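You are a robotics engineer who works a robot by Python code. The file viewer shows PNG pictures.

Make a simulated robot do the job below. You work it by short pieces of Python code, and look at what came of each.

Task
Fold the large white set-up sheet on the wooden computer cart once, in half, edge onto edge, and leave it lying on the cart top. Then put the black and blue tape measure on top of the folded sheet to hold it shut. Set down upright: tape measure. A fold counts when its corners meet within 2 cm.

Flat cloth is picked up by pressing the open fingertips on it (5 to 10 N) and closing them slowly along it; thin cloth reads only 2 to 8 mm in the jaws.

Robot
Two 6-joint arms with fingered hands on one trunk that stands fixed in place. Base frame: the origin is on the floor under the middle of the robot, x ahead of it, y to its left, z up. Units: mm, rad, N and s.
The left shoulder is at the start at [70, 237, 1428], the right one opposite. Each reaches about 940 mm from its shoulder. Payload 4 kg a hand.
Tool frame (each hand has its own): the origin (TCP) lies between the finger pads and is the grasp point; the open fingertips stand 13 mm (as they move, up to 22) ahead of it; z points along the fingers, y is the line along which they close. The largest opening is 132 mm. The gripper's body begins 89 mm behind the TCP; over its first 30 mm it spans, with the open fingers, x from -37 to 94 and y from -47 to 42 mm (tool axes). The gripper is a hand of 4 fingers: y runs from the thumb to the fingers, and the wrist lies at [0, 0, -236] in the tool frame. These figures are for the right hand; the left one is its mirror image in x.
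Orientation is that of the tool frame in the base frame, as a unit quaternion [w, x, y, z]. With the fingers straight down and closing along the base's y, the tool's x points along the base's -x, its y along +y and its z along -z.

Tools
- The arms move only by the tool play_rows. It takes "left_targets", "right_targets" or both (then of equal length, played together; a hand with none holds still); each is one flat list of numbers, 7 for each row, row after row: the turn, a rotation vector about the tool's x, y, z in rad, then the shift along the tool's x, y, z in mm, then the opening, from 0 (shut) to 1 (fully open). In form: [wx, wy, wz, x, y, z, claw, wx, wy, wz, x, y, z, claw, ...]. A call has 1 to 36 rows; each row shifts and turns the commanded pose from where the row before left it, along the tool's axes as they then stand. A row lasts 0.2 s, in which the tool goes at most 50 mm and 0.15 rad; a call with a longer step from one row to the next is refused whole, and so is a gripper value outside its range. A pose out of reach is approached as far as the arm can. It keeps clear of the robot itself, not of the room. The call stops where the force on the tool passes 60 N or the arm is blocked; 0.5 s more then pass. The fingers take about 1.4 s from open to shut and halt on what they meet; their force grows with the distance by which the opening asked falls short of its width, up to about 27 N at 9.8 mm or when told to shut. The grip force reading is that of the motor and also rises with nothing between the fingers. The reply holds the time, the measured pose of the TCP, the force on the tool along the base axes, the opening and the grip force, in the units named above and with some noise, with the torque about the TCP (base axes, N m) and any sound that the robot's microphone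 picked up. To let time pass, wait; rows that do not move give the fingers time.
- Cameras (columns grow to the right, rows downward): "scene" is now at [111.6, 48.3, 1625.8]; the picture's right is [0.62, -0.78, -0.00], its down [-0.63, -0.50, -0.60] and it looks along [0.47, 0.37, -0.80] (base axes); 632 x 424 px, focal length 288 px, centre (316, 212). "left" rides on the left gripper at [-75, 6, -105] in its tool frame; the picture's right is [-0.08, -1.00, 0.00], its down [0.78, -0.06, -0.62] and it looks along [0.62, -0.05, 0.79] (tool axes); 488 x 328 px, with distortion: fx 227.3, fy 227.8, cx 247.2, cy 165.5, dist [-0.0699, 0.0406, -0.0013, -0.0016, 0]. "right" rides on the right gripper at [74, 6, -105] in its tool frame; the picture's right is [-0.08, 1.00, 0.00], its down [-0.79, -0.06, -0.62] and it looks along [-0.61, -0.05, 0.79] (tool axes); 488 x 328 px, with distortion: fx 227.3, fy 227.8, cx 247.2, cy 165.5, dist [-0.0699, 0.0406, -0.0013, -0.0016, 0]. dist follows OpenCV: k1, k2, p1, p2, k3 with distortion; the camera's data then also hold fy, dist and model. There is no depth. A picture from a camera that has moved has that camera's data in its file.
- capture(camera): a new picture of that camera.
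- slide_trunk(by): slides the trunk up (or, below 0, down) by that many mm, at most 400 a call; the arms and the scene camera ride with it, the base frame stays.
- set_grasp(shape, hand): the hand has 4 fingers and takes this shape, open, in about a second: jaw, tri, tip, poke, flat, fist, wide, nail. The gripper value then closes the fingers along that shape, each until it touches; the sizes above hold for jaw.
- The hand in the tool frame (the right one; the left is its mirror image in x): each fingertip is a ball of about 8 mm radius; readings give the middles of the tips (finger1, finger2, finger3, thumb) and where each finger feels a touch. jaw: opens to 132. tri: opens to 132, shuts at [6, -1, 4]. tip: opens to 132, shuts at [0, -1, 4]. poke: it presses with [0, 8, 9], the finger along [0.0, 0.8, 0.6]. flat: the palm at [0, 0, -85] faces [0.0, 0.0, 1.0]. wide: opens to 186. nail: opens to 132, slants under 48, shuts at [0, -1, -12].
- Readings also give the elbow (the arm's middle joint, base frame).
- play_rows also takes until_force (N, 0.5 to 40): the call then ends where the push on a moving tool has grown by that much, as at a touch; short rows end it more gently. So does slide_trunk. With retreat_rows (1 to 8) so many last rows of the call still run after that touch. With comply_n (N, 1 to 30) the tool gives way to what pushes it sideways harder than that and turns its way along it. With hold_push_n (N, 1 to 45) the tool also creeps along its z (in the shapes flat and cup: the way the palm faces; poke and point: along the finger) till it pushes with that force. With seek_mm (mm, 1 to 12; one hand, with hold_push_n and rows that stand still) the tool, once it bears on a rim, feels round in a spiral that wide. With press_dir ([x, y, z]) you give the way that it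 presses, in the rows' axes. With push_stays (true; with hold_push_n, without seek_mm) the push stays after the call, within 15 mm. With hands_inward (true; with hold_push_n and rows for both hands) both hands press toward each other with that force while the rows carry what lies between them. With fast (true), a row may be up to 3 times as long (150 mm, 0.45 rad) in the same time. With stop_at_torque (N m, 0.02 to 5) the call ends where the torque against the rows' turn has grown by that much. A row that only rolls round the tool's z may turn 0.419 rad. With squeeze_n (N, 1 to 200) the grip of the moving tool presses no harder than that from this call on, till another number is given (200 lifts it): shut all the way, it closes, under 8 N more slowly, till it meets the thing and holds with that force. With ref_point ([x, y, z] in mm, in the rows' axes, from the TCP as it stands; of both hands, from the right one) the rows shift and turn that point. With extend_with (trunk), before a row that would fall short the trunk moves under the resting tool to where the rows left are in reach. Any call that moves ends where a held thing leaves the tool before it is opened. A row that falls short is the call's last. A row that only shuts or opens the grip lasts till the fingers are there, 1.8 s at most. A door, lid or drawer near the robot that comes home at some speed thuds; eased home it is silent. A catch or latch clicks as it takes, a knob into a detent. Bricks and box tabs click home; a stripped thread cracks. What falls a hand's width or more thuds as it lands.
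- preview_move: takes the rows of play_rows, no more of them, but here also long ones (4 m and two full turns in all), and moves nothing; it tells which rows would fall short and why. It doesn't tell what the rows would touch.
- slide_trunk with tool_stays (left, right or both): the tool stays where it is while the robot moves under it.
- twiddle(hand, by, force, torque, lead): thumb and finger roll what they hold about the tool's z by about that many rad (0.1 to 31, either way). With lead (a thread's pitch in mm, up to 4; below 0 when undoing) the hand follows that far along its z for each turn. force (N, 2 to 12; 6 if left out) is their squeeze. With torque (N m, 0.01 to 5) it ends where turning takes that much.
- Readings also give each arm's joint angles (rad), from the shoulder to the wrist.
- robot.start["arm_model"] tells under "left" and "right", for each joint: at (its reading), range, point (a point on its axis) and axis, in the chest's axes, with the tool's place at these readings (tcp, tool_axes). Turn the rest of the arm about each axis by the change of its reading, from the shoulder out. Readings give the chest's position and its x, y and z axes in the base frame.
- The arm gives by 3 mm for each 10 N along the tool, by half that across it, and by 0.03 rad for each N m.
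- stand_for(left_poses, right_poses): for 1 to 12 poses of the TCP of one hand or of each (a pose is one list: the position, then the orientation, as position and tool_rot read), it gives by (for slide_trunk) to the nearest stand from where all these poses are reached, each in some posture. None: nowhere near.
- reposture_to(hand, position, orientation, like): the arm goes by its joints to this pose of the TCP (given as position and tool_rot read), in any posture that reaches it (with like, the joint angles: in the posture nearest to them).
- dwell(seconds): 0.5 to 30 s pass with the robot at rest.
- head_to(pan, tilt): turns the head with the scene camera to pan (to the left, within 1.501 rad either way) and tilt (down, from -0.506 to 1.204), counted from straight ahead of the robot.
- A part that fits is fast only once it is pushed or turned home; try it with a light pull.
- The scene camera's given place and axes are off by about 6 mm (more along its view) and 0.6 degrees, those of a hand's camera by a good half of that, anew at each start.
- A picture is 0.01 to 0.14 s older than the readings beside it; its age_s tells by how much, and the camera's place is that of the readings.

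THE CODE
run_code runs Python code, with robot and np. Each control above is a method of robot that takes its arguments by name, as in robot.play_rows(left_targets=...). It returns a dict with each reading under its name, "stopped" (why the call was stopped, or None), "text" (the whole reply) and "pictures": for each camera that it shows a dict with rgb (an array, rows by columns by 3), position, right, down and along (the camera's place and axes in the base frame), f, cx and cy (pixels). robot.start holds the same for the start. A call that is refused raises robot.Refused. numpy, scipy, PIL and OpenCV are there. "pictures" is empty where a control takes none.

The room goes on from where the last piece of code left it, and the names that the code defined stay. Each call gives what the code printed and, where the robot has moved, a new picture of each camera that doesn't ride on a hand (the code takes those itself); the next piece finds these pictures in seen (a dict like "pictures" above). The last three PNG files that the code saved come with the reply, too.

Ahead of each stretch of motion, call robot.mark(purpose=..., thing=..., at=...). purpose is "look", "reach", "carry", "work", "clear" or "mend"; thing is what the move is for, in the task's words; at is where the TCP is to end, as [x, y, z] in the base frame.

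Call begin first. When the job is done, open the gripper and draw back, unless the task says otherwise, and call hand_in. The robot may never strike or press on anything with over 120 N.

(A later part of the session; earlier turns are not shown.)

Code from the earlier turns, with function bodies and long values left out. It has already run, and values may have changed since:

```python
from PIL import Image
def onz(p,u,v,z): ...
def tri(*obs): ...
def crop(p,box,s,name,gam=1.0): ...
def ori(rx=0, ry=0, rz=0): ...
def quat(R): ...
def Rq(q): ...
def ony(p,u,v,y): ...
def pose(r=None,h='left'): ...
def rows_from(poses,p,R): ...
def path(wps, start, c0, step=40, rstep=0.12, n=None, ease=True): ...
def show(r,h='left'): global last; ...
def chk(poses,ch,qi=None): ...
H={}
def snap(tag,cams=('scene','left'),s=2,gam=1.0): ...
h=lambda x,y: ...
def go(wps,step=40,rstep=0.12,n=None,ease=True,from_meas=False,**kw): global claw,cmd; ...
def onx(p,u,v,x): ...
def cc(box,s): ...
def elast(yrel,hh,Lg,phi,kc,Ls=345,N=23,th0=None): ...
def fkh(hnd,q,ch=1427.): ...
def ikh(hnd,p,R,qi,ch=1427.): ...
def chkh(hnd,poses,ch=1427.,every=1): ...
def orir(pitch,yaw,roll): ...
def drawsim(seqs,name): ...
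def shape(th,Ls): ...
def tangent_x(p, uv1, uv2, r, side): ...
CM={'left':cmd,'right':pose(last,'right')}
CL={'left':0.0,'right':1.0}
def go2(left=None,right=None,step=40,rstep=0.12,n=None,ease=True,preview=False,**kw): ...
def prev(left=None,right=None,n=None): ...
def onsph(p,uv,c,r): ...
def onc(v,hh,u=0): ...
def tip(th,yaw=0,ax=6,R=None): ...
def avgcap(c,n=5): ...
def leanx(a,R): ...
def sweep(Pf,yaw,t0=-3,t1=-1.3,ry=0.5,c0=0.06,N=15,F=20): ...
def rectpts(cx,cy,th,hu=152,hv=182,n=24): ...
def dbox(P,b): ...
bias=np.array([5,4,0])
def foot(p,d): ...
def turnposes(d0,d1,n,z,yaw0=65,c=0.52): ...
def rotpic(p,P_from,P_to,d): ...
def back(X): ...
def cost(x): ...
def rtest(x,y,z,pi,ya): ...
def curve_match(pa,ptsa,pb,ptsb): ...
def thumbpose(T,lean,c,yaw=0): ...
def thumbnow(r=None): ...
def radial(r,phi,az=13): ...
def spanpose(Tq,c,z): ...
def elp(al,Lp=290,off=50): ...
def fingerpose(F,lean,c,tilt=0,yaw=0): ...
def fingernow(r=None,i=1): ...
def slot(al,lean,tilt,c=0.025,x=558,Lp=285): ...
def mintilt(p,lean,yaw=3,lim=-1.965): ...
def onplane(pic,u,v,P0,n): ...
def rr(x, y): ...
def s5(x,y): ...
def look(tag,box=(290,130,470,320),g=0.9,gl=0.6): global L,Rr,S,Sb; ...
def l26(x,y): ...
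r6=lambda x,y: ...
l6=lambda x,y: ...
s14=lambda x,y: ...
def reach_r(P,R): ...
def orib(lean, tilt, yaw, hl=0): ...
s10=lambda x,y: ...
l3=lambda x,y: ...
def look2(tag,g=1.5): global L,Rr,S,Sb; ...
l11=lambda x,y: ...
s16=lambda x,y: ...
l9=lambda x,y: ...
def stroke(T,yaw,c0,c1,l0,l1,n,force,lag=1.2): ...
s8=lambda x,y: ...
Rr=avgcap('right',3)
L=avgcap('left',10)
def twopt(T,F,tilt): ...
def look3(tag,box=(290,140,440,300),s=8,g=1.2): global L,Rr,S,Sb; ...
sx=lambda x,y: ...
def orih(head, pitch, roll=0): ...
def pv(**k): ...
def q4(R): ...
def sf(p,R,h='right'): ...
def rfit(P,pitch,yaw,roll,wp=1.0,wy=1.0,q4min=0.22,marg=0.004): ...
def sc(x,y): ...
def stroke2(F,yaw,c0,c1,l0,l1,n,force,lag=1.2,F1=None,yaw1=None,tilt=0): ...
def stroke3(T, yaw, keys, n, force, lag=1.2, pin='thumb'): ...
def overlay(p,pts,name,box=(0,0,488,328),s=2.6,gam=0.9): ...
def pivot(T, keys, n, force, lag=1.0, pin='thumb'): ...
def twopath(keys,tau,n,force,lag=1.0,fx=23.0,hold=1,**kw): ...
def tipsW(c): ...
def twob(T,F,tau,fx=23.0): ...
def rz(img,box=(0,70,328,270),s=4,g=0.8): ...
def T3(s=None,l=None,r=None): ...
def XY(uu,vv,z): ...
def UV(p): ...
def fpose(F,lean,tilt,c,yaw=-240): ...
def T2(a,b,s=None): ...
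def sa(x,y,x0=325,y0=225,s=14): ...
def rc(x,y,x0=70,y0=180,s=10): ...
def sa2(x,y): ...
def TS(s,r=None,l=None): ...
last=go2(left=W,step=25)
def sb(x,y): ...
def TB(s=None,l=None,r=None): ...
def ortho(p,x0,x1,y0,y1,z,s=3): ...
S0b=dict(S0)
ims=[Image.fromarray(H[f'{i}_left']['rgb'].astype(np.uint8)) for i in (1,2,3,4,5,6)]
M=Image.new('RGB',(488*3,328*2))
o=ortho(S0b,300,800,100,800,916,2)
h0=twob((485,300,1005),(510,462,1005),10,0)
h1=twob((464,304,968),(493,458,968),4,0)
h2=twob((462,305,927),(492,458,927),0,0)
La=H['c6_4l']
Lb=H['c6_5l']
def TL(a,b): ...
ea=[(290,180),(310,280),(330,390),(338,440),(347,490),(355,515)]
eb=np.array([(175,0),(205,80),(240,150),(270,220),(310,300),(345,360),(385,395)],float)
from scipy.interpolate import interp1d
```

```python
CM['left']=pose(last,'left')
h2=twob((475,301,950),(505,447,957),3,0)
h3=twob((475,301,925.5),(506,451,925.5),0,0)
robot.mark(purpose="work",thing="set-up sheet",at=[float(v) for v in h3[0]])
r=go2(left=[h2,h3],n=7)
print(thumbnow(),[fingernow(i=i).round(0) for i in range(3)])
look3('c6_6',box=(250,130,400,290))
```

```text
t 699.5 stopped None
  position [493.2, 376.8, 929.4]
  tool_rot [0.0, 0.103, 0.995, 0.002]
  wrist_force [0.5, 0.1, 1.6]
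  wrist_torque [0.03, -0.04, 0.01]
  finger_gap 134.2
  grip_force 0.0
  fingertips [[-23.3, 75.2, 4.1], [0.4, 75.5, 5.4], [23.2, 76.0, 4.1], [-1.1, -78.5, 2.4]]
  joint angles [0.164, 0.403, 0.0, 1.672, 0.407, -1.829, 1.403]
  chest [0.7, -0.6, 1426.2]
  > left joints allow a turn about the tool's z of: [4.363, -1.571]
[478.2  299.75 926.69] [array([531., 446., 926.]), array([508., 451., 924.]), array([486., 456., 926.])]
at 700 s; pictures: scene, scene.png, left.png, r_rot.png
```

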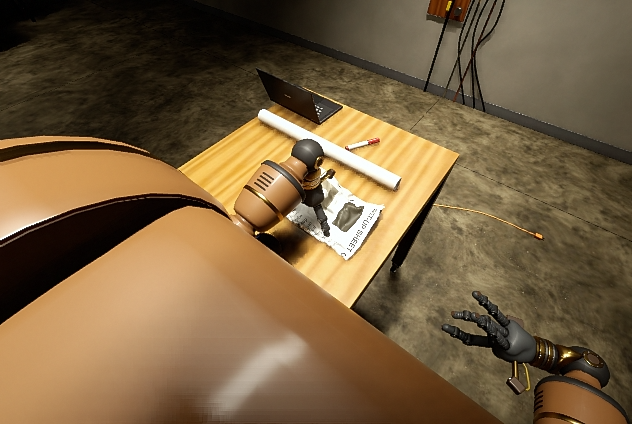

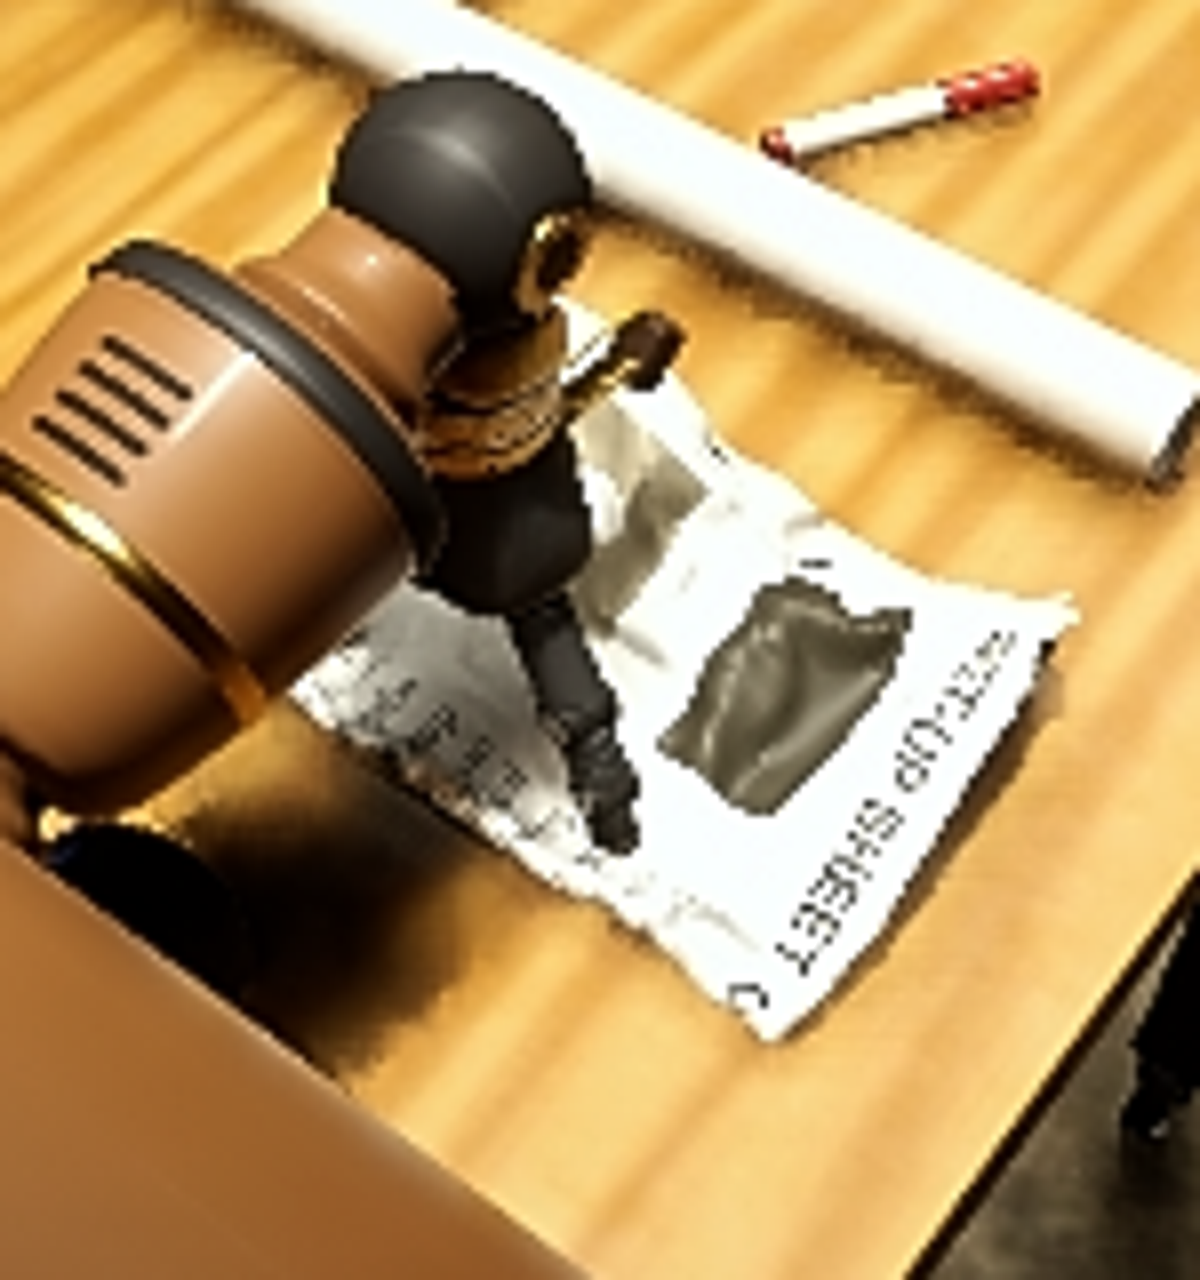

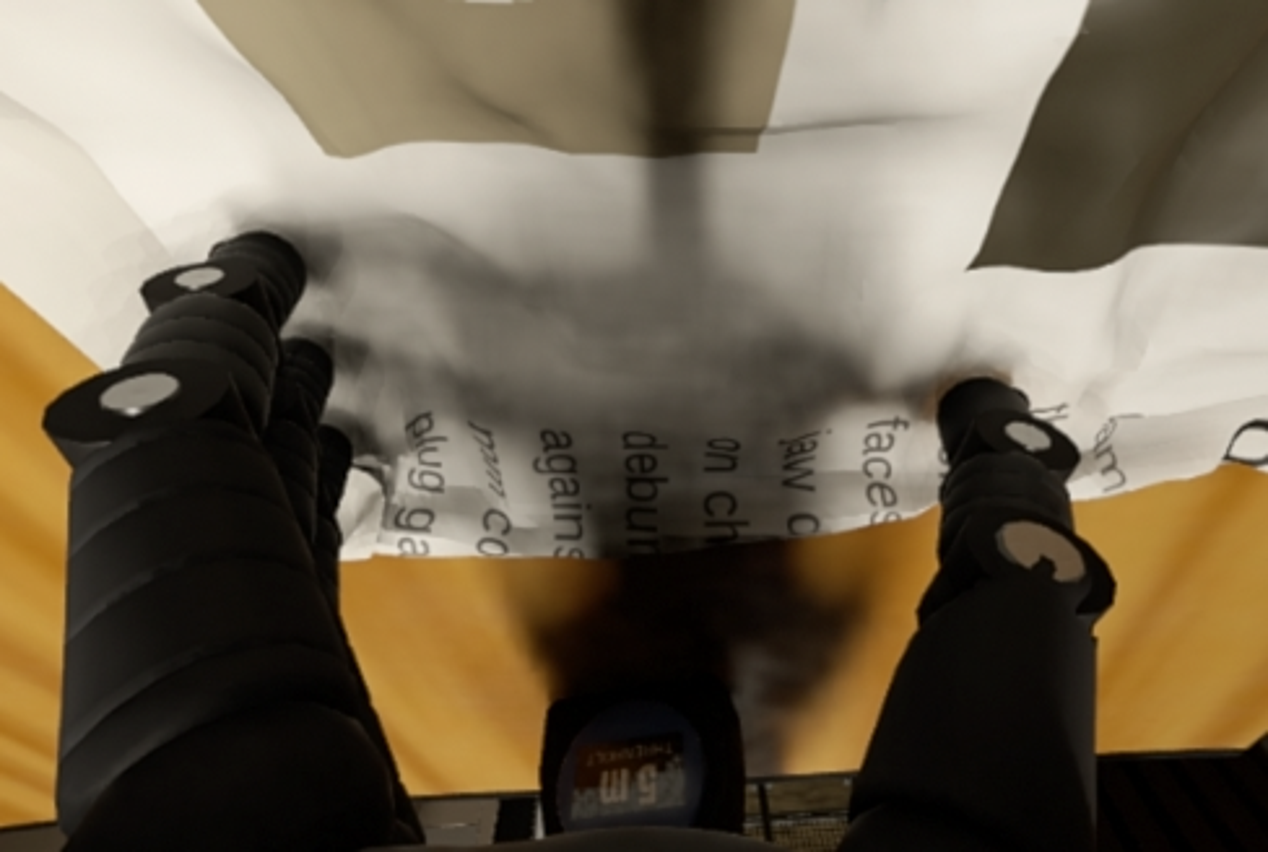

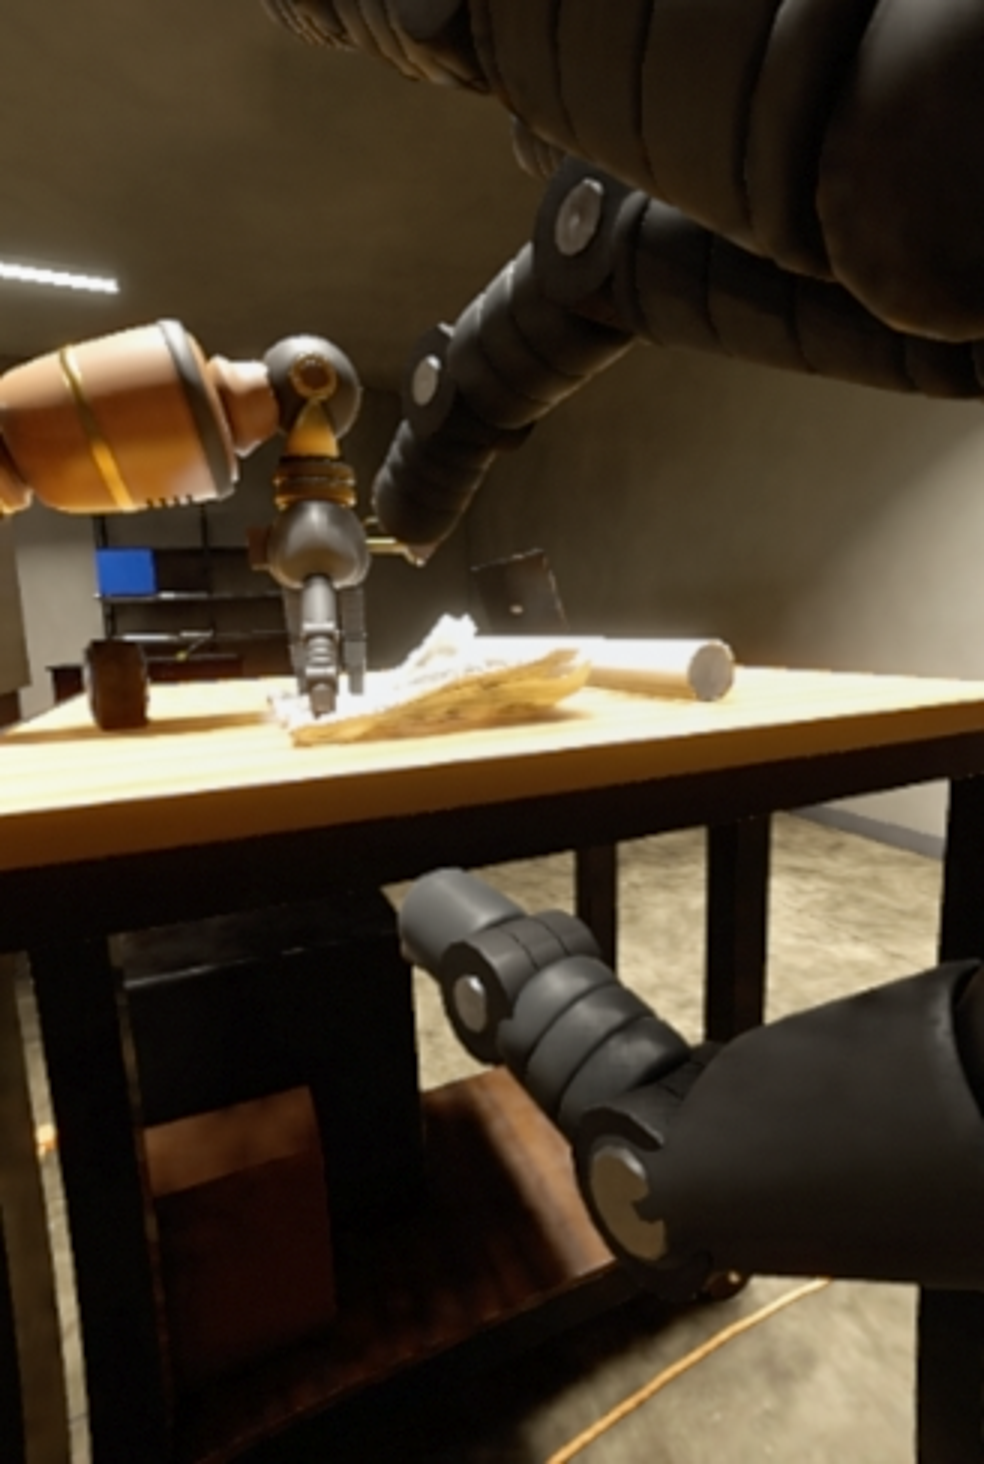

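```python
T=thumbnow();F=fingernow()
CM['left']=pose(last,'left')
w=twob((T[0],T[1],924.5),(F[0],F[1],924.5),0,0)
r=robot.play_rows(left_targets=rows_from([w,w,w],*CM['left']),hold_push_n=18);show(r)
CM['left']=pose(r,'left')
T=thumbnow();F=fingernow();print(T,F)
z=(T[2]+F[2])/2
r=twopath([((T[0],T[1],z),(F[0],F[1],z)),((T[0],T[1],z),(F[0],F[1]+36,z))],0,10,18,fx=0)
print(thumbnow(),[fingernow(i=i).round(0) for i in range(3)])
look3('c6_7',box=(250,130,400,290))
```

```text
t 700.9 stopped None
  position [492.6, 374.8, 927.2]
  tool_rot [-0.002, 0.1, 0.995, 0.001]
  wrist_force [-0.8, 1.9, 13.1]
  wrist_torque [-0.28, 0.1, -0.06]
  finger_gap 138.7
  grip_force 2.6
  fingertips [[-24.0, 76.8, 3.3], [-0.1, 77.2, 4.2], [23.6, 77.4, 4.2], [-1.1, -78.5, 2.4]]
  joint angles [0.168, 0.394, 0.0, 1.658, 0.401, -1.822, 1.403]
  chest [-1.7, -1.3, 1427.6]
  > left joints allow a turn about the tool's z of: [4.363, -1.571]
[478.05 297.66 924.67] [508.04 450.45 923.12]
t 705.0 stopped None
  position [492.1, 391.0, 913.1]
  tool_rot [0.005, 0.079, 0.997, 0.01]
  wrist_force [0.4, 0.2, 17.2]
  wrist_torque [-0.1, -0.11, -0.05]
  finger_gap 175.0
  grip_force 5.2
  fingertips [[-23.4, 92.7, -6.3], [0.2, 94.3, -7.7], [23.1, 93.1, -6.6], [0.0, -99.5, -12.1]]
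  joint angles [0.154, 0.417, 0.0, 1.621, 0.401, -1.761, 1.431]
  chest [-2.2, -1.7, 1427.6]
  > left_touch: [[-23.2, 93.0, 0.0], [0.3, 93.5, 0.2], [22.9, 92.7, -0.1], [-0.5, -98.3, -3.9]]
  > left joints allow a turn about the tool's z of: [4.363, -1.571]
[476.3  292.53 923.14] [array([530., 479., 922.]), array([507., 484., 923.]), array([484., 486., 921.])]
at 705 s; pictures: scene, scene.png, left.png, r_rot.png
```

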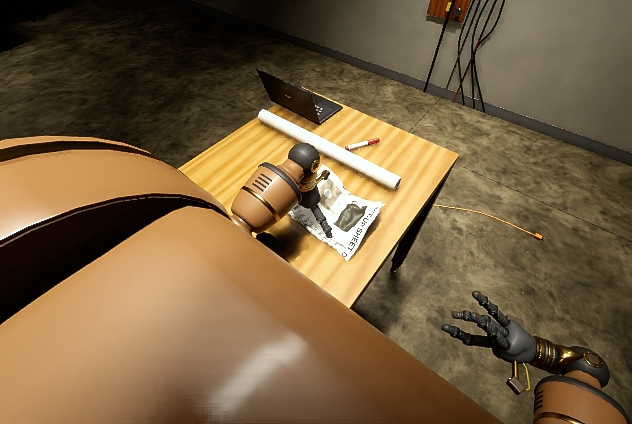

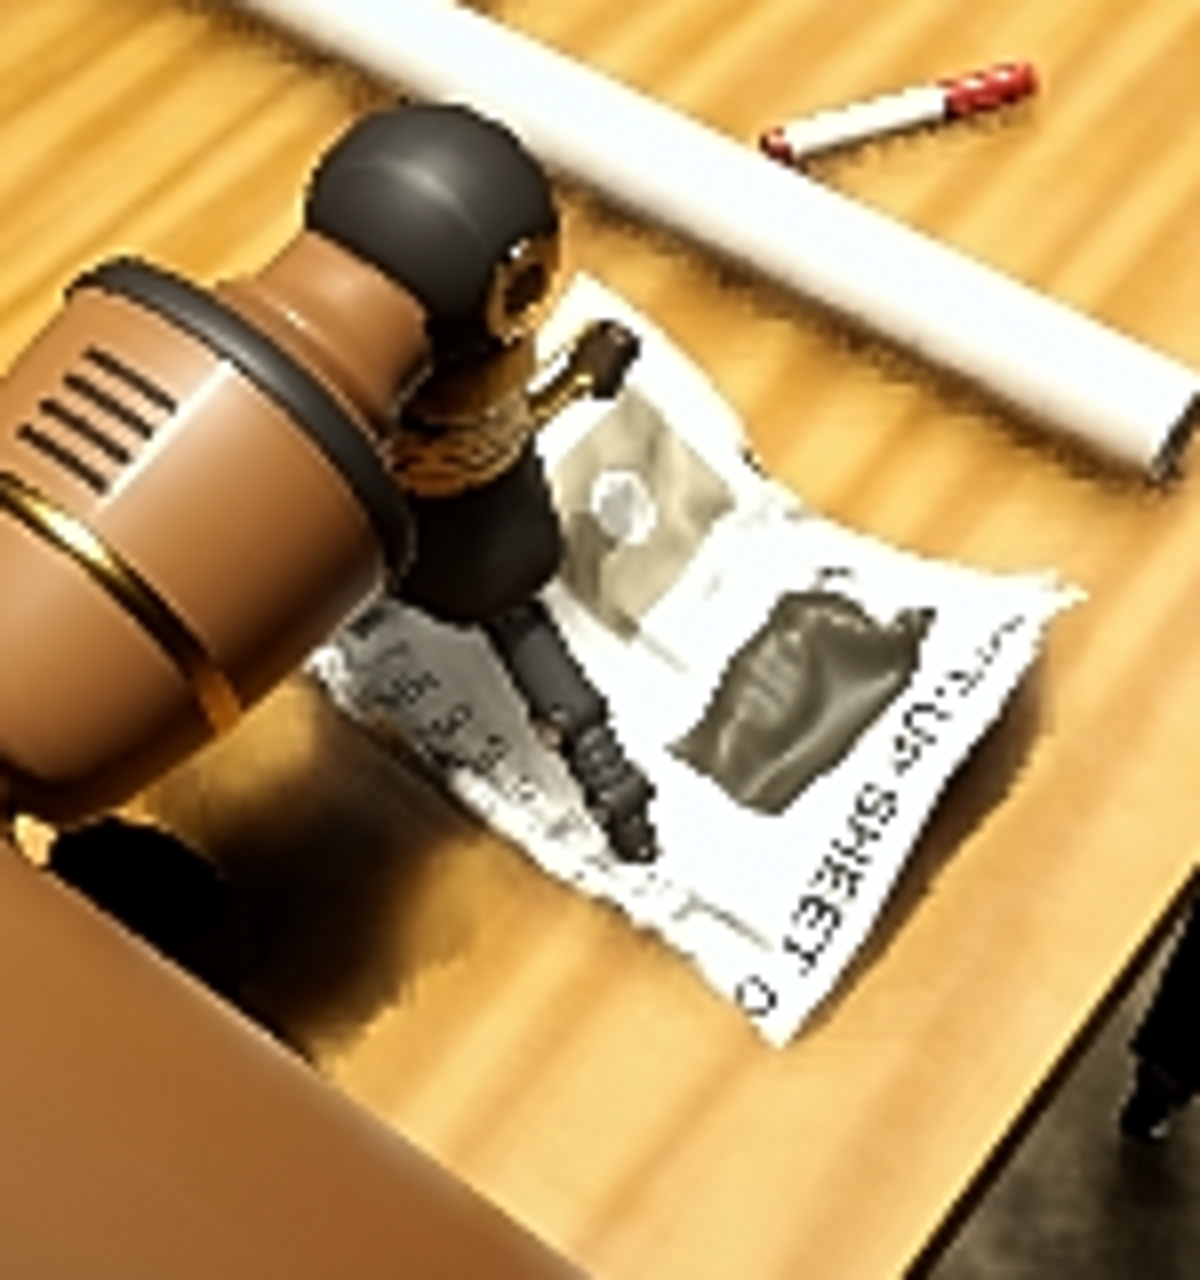

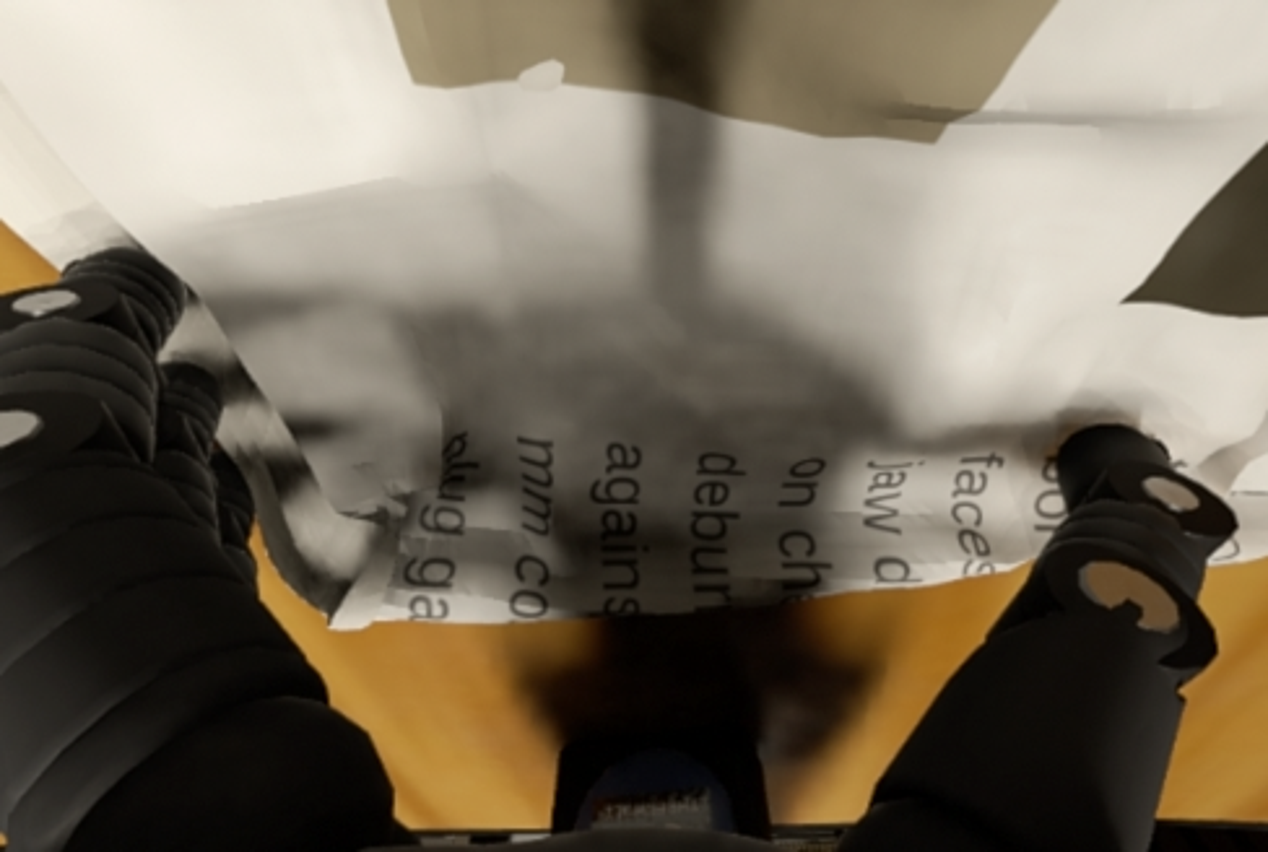

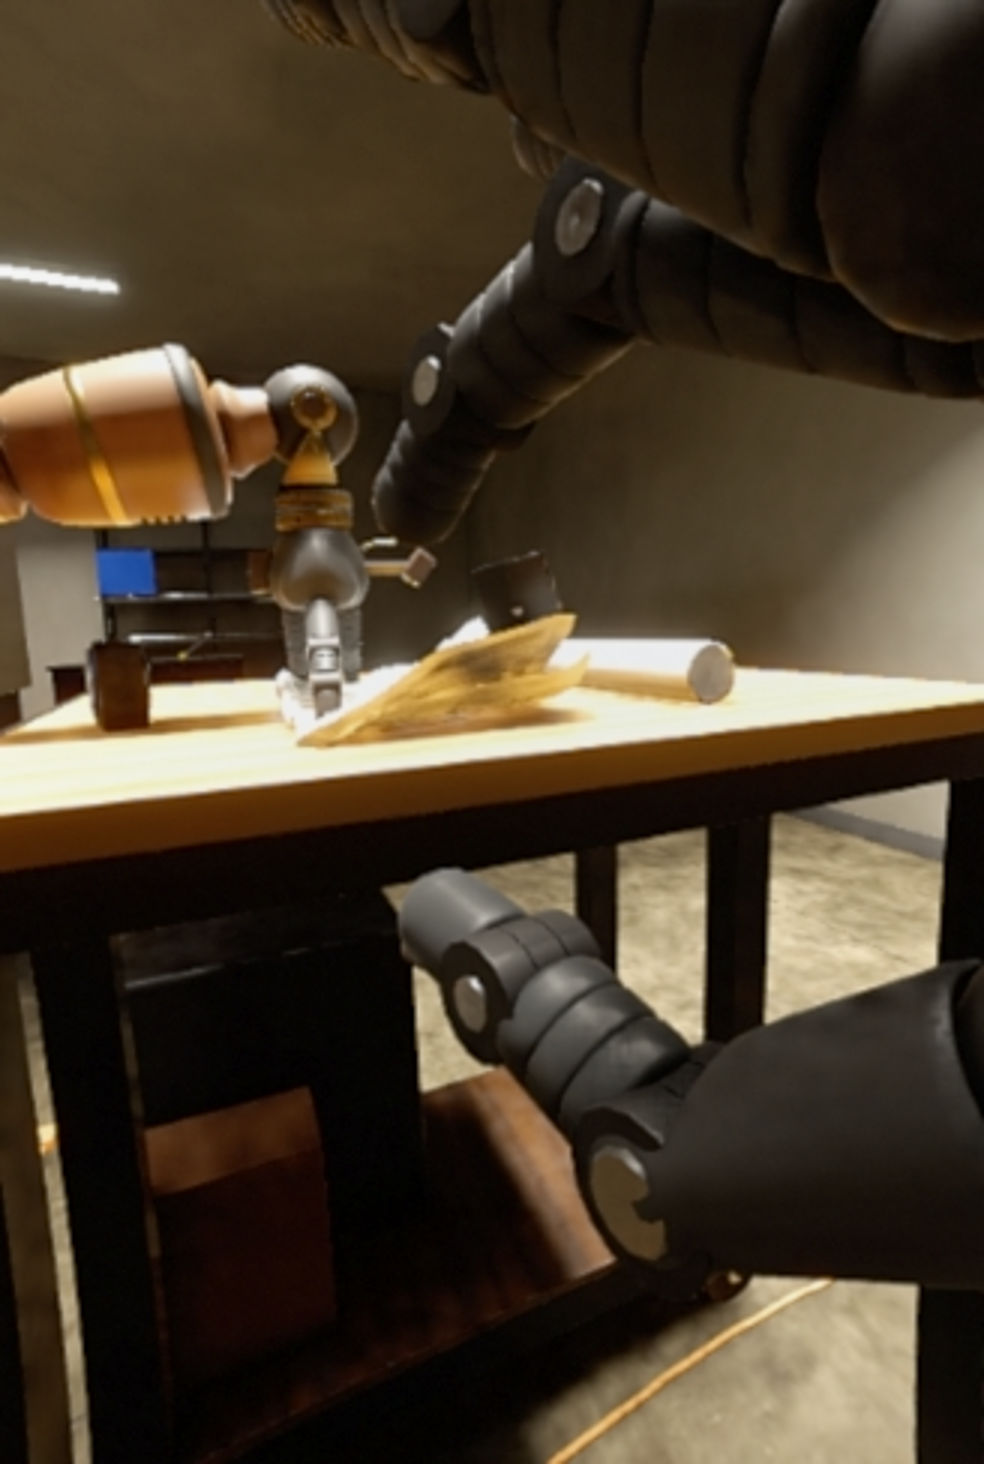

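```python
print(L['position'])
for nm,uv in dict(p=(455,432),m=(535,438),a=(622,443),d=(720,452),o=(812,460),j=(887,463),f=(980,458),b=(1055,460),edge1=(140,243),edge2=(260,390),edge3=(335,513),tip=(330,628),lrB=(412,84),lrD=(935,142),drB=(1120,302)).items():
    print(nm,[onz(L,*l26(*uv),z).round(0)[:2].tolist() for z in (918,924,932,942)])
P1=H['1_left']
o=ortho(P1,380,680,480,800,915.5,4)
Image.fromarray(o).save('o.png')
o=ortho(L,420,580,270,500,922,5)
Image.fromarray(o).save('o2.png')
```

```text
[ 566.7  384.4 1018.3]
p [[492.0, 434.0], [497.0, 431.0], [503.0, 427.0], [510.0, 422.0]]
m [[490.0, 416.0], [494.0, 414.0], [500.0, 412.0], [508.0, 409.0]]
a [[487.0, 398.0], [492.0, 397.0], [498.0, 396.0], [506.0, 394.0]]
d [[483.0, 376.0], [488.0, 377.0], [495.0, 378.0], [503.0, 378.0]]
o [[480.0, 356.0], [485.0, 358.0], [492.0, 360.0], [501.0, 363.0]]
j [[478.0, 339.0], [483.0, 342.0], [490.0, 345.0], [499.0, 350.0]]
f [[478.0, 318.0], [483.0, 322.0], [490.0, 328.0], [499.0, 334.0]]
b [[476.0, 301.0], [482.0, 306.0], [489.0, 313.0], [498.0, 321.0]]
edge1 [[538.0, 479.0], [540.0, 474.0], [542.0, 466.0], [545.0, 457.0]]
edge2 [[506.0, 473.0], [510.0, 467.0], [514.0, 460.0], [521.0, 451.0]]
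edge3 [[469.0, 471.0], [475.0, 466.0], [483.0, 459.0], [493.0, 450.0]]
tip [[421.0, 493.0], [430.0, 486.0], [442.0, 478.0], [456.0, 467.0]]
lrB [[558.0, 422.0], [559.0, 420.0], [559.0, 417.0], [560.0, 413.0]]
lrD [[544.0, 342.0], [545.0, 345.0], [547.0, 348.0], [550.0, 352.0]]
drB [[514.0, 302.0], [518.0, 307.0], [522.0, 314.0], [527.0, 322.0]]
at 705 s; pictures: o.png, o2.png
```

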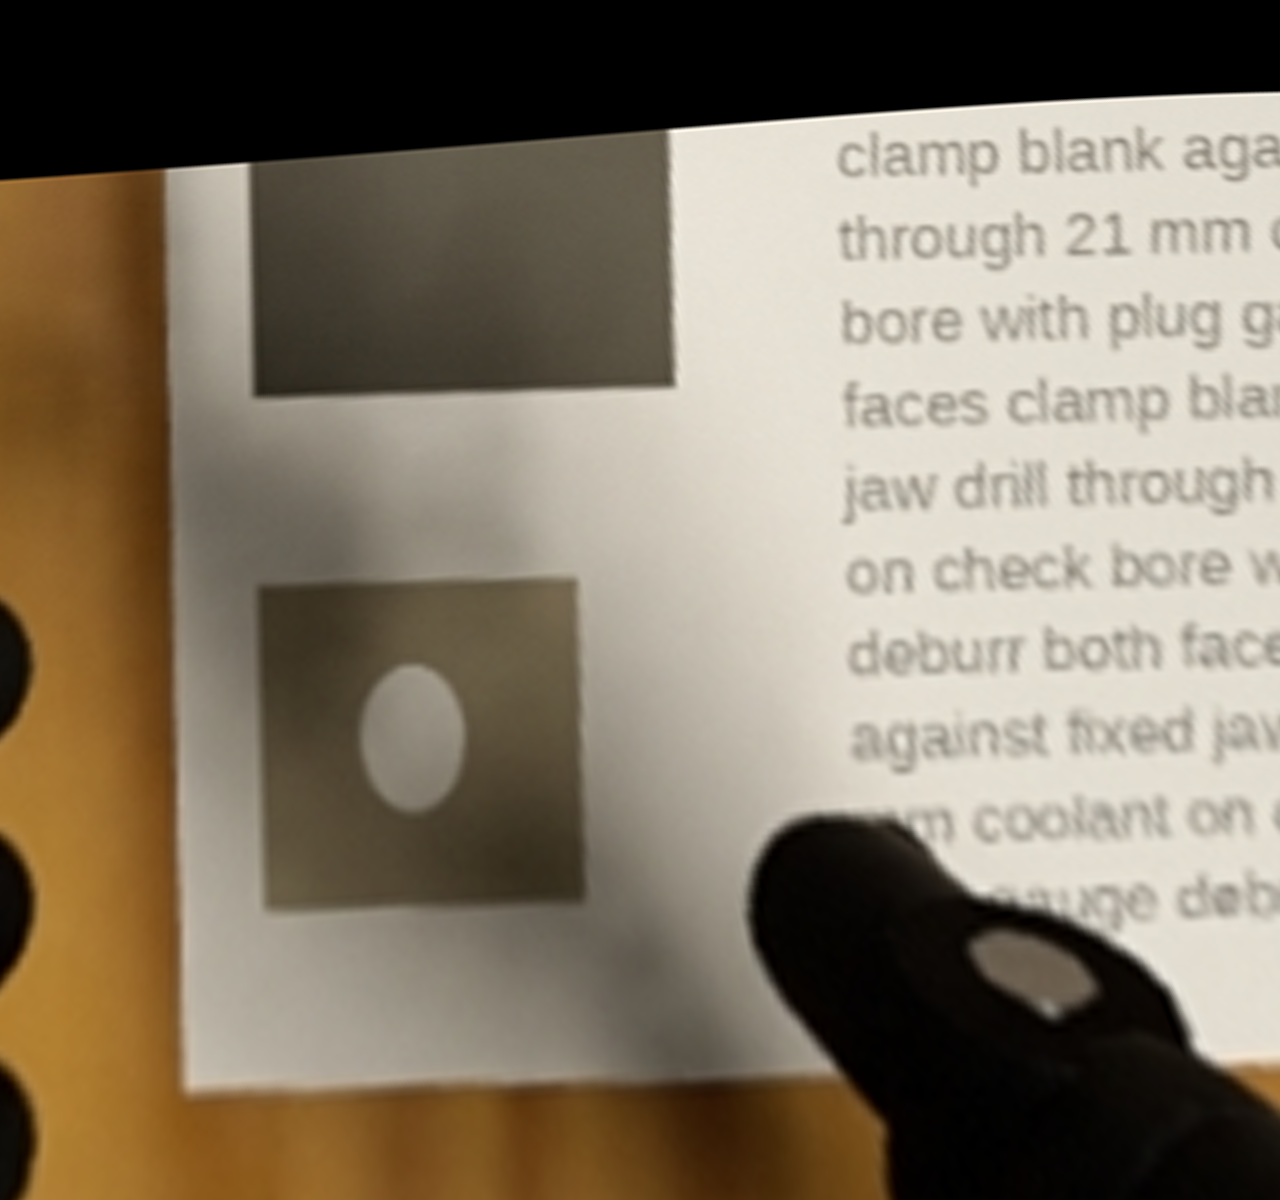

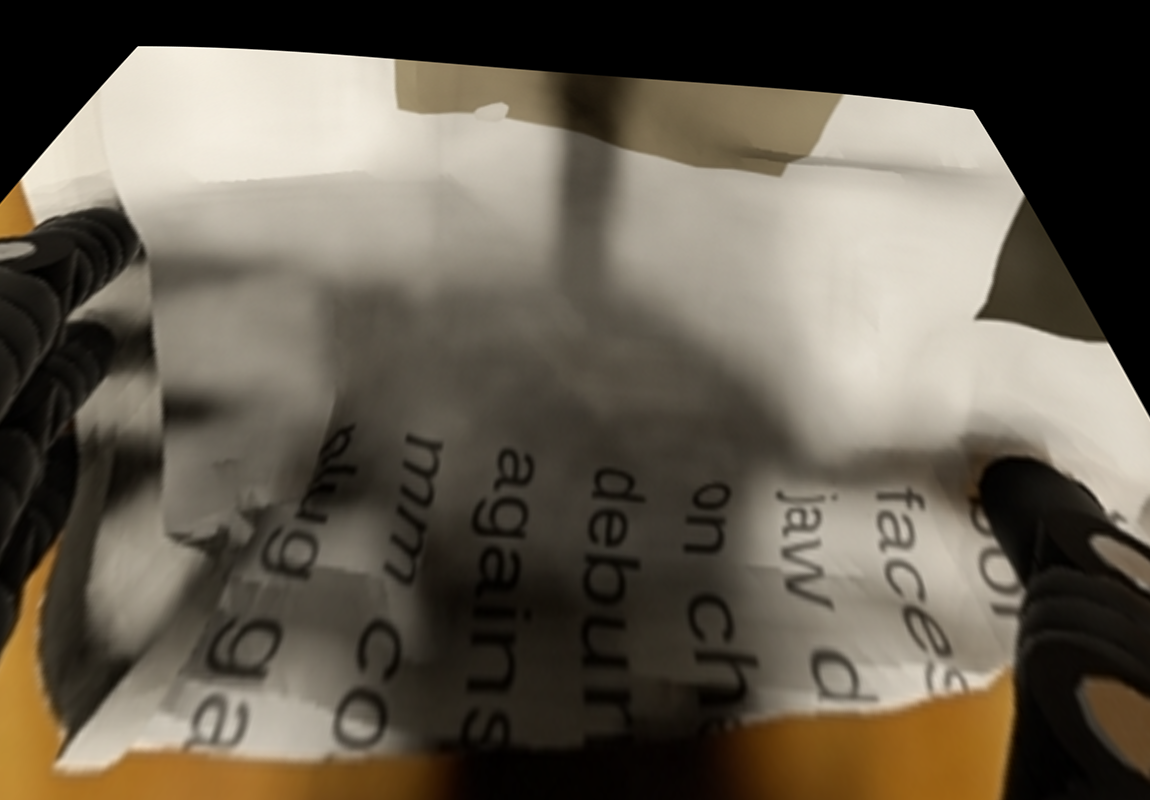

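```python
def SB(tag):
    s=dict(H[tag+'s']);s['position']=s['position']-bias;return s
crop(H['c6_5s'],(300,155,345,190),24,'s1.png',1.5)
X,e=tri((SB('c6_5'),*sb(495,283)),(H['c6_4l'],*l26(138,35)));print(X,e)
crop(H['c6_7s'],(300,155,395,235),12,'s2.png',3)
rz(Rr,(80,195,210,255),10,1.6).save('r_rot.png')
print(TB(s=(578,272),r=(480,619)),TB(s=(1087,595),r=(574,616)),TB(s=(1060,570),r=(588,655)))
```

```text
[637.14 488.46 959.59] [np.float64(0.027822484780639603), np.float64(0.02782248478059198)]
(array([645., 446., 990.]), array([5.8, 5.8])) (array([621., 206., 989.]), array([0., 0.])) (array([645., 227., 963.]), array([1.4, 1.4]))
at 705 s; pictures: s1.png, s2.png, r_rot.png
```

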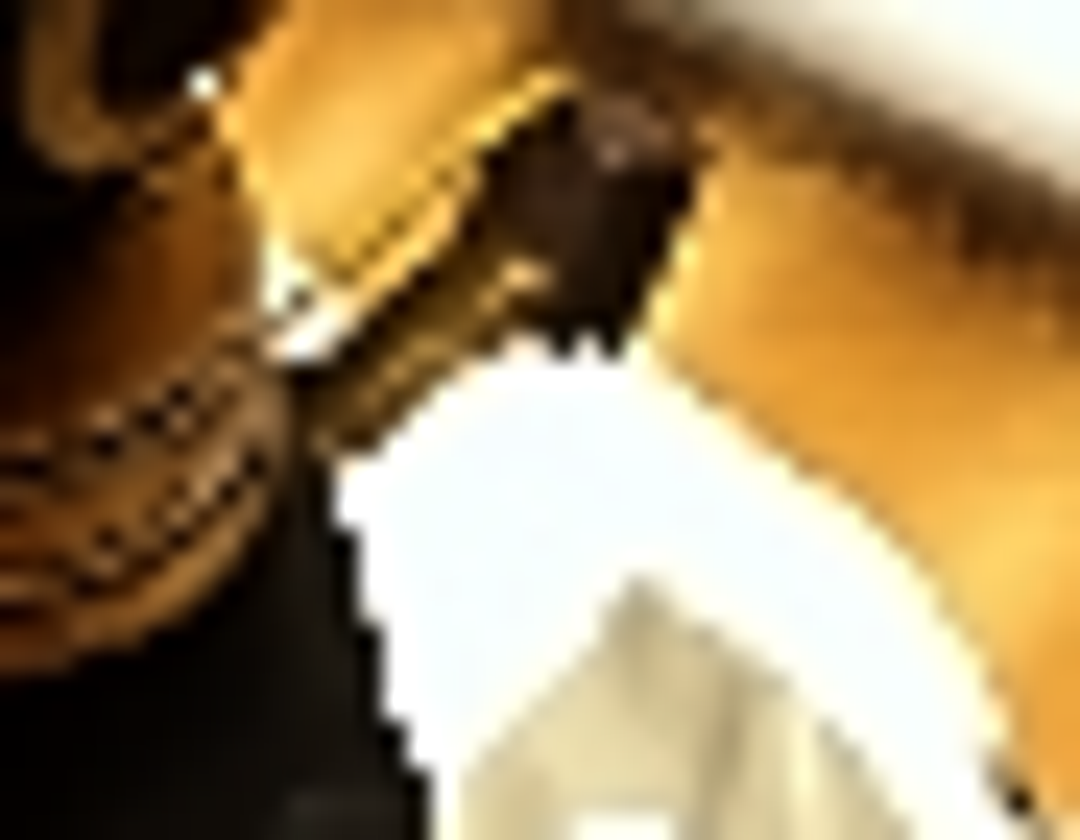

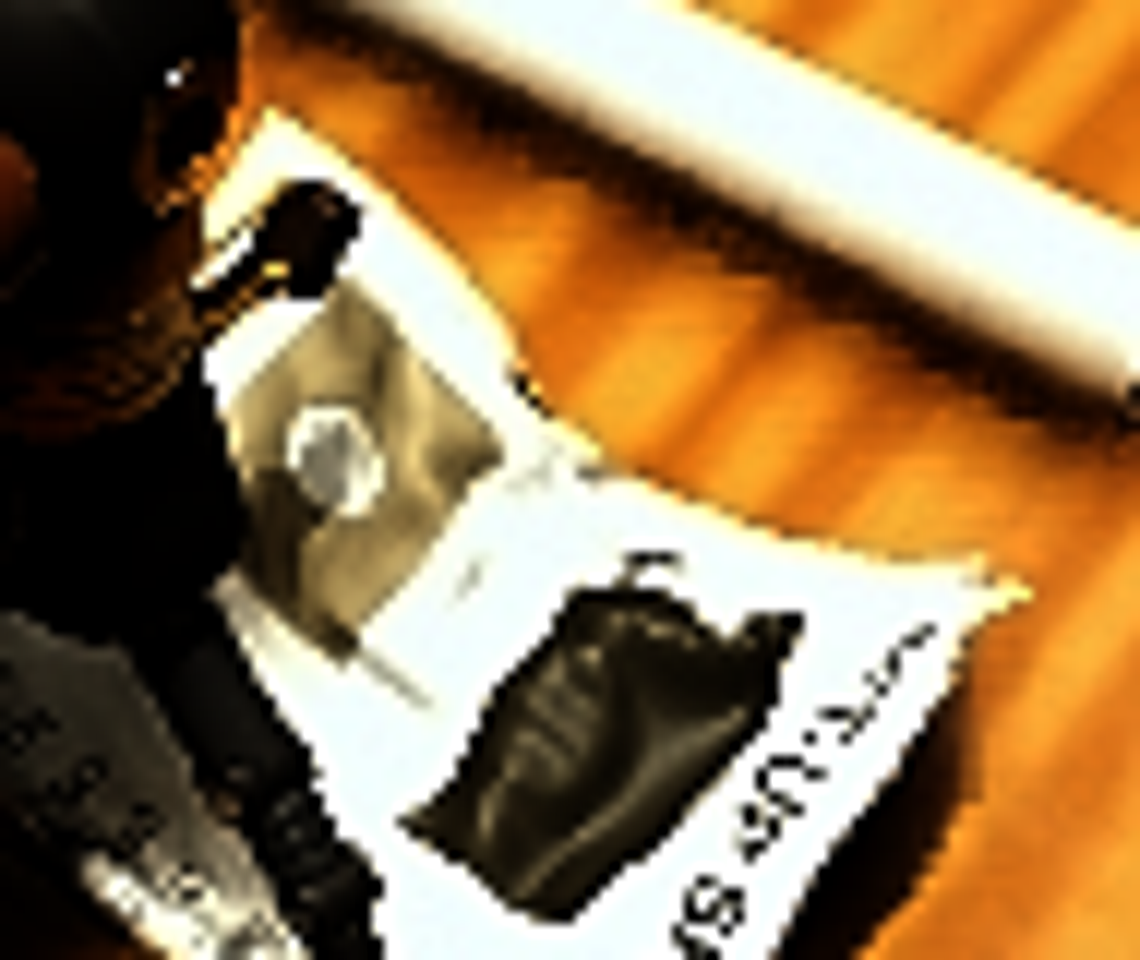

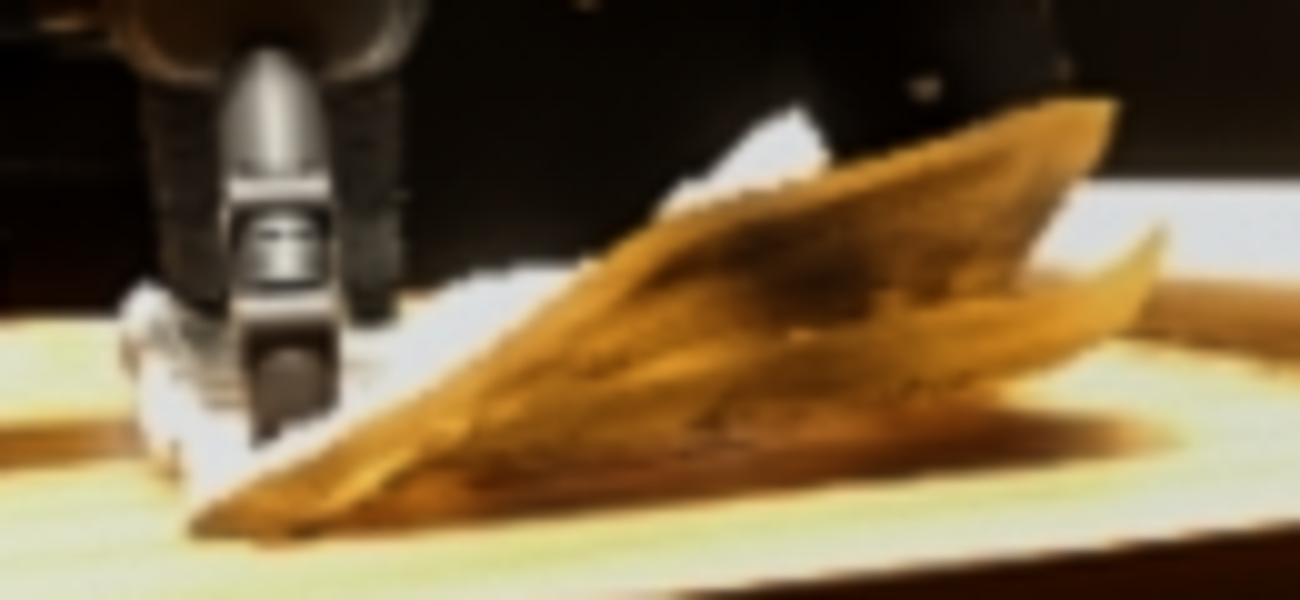

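```python
CM['left']=pose(last,'left');p,R=CM['left']
robot.mark(purpose="reach",thing="set-up sheet",at=[600,360,1045])
r=go2(left=[(p+[0,2,50],R,CL['left']),(np.array([530,380,1020.]),orib(0,9,-4),0.9),(np.array([598,358,1048.]),orib(0,13,4),0.8)],n=10)
look3('c6_8',box=(250,130,400,290))
```

```text
t 706.4 stopped stopped in row 4 (left hand): the held thing left the tool; the commanded pose is now the measured one
  position [493.7, 394.2, 944.0]
  tool_rot [0.004, 0.078, 0.997, 0.013]
  wrist_force [0.2, 0.2, -0.2]
  wrist_torque [-0.02, -0.01, 0.0]
  finger_gap 172.6
  grip_force 0.0
  fingertips [[-22.6, 93.4, -8.0], [-0.5, 94.8, -7.1], [23.6, 94.2, -7.1], [0.0, -96.5, -9.8]]
  joint angles [0.164, 0.452, 0.0, 1.698, 0.438, -1.84, 1.464]
  chest [0.6, 0.6, 1426.4]
  > left joints allow a turn about the tool's z of: [4.363, -1.396]
  > stopped in row 4 (left hand): the held thing left the tool; the commanded pose is now the measured one
at 706 s; pictures: scene, scene.png, left.png, r_rot.png
```

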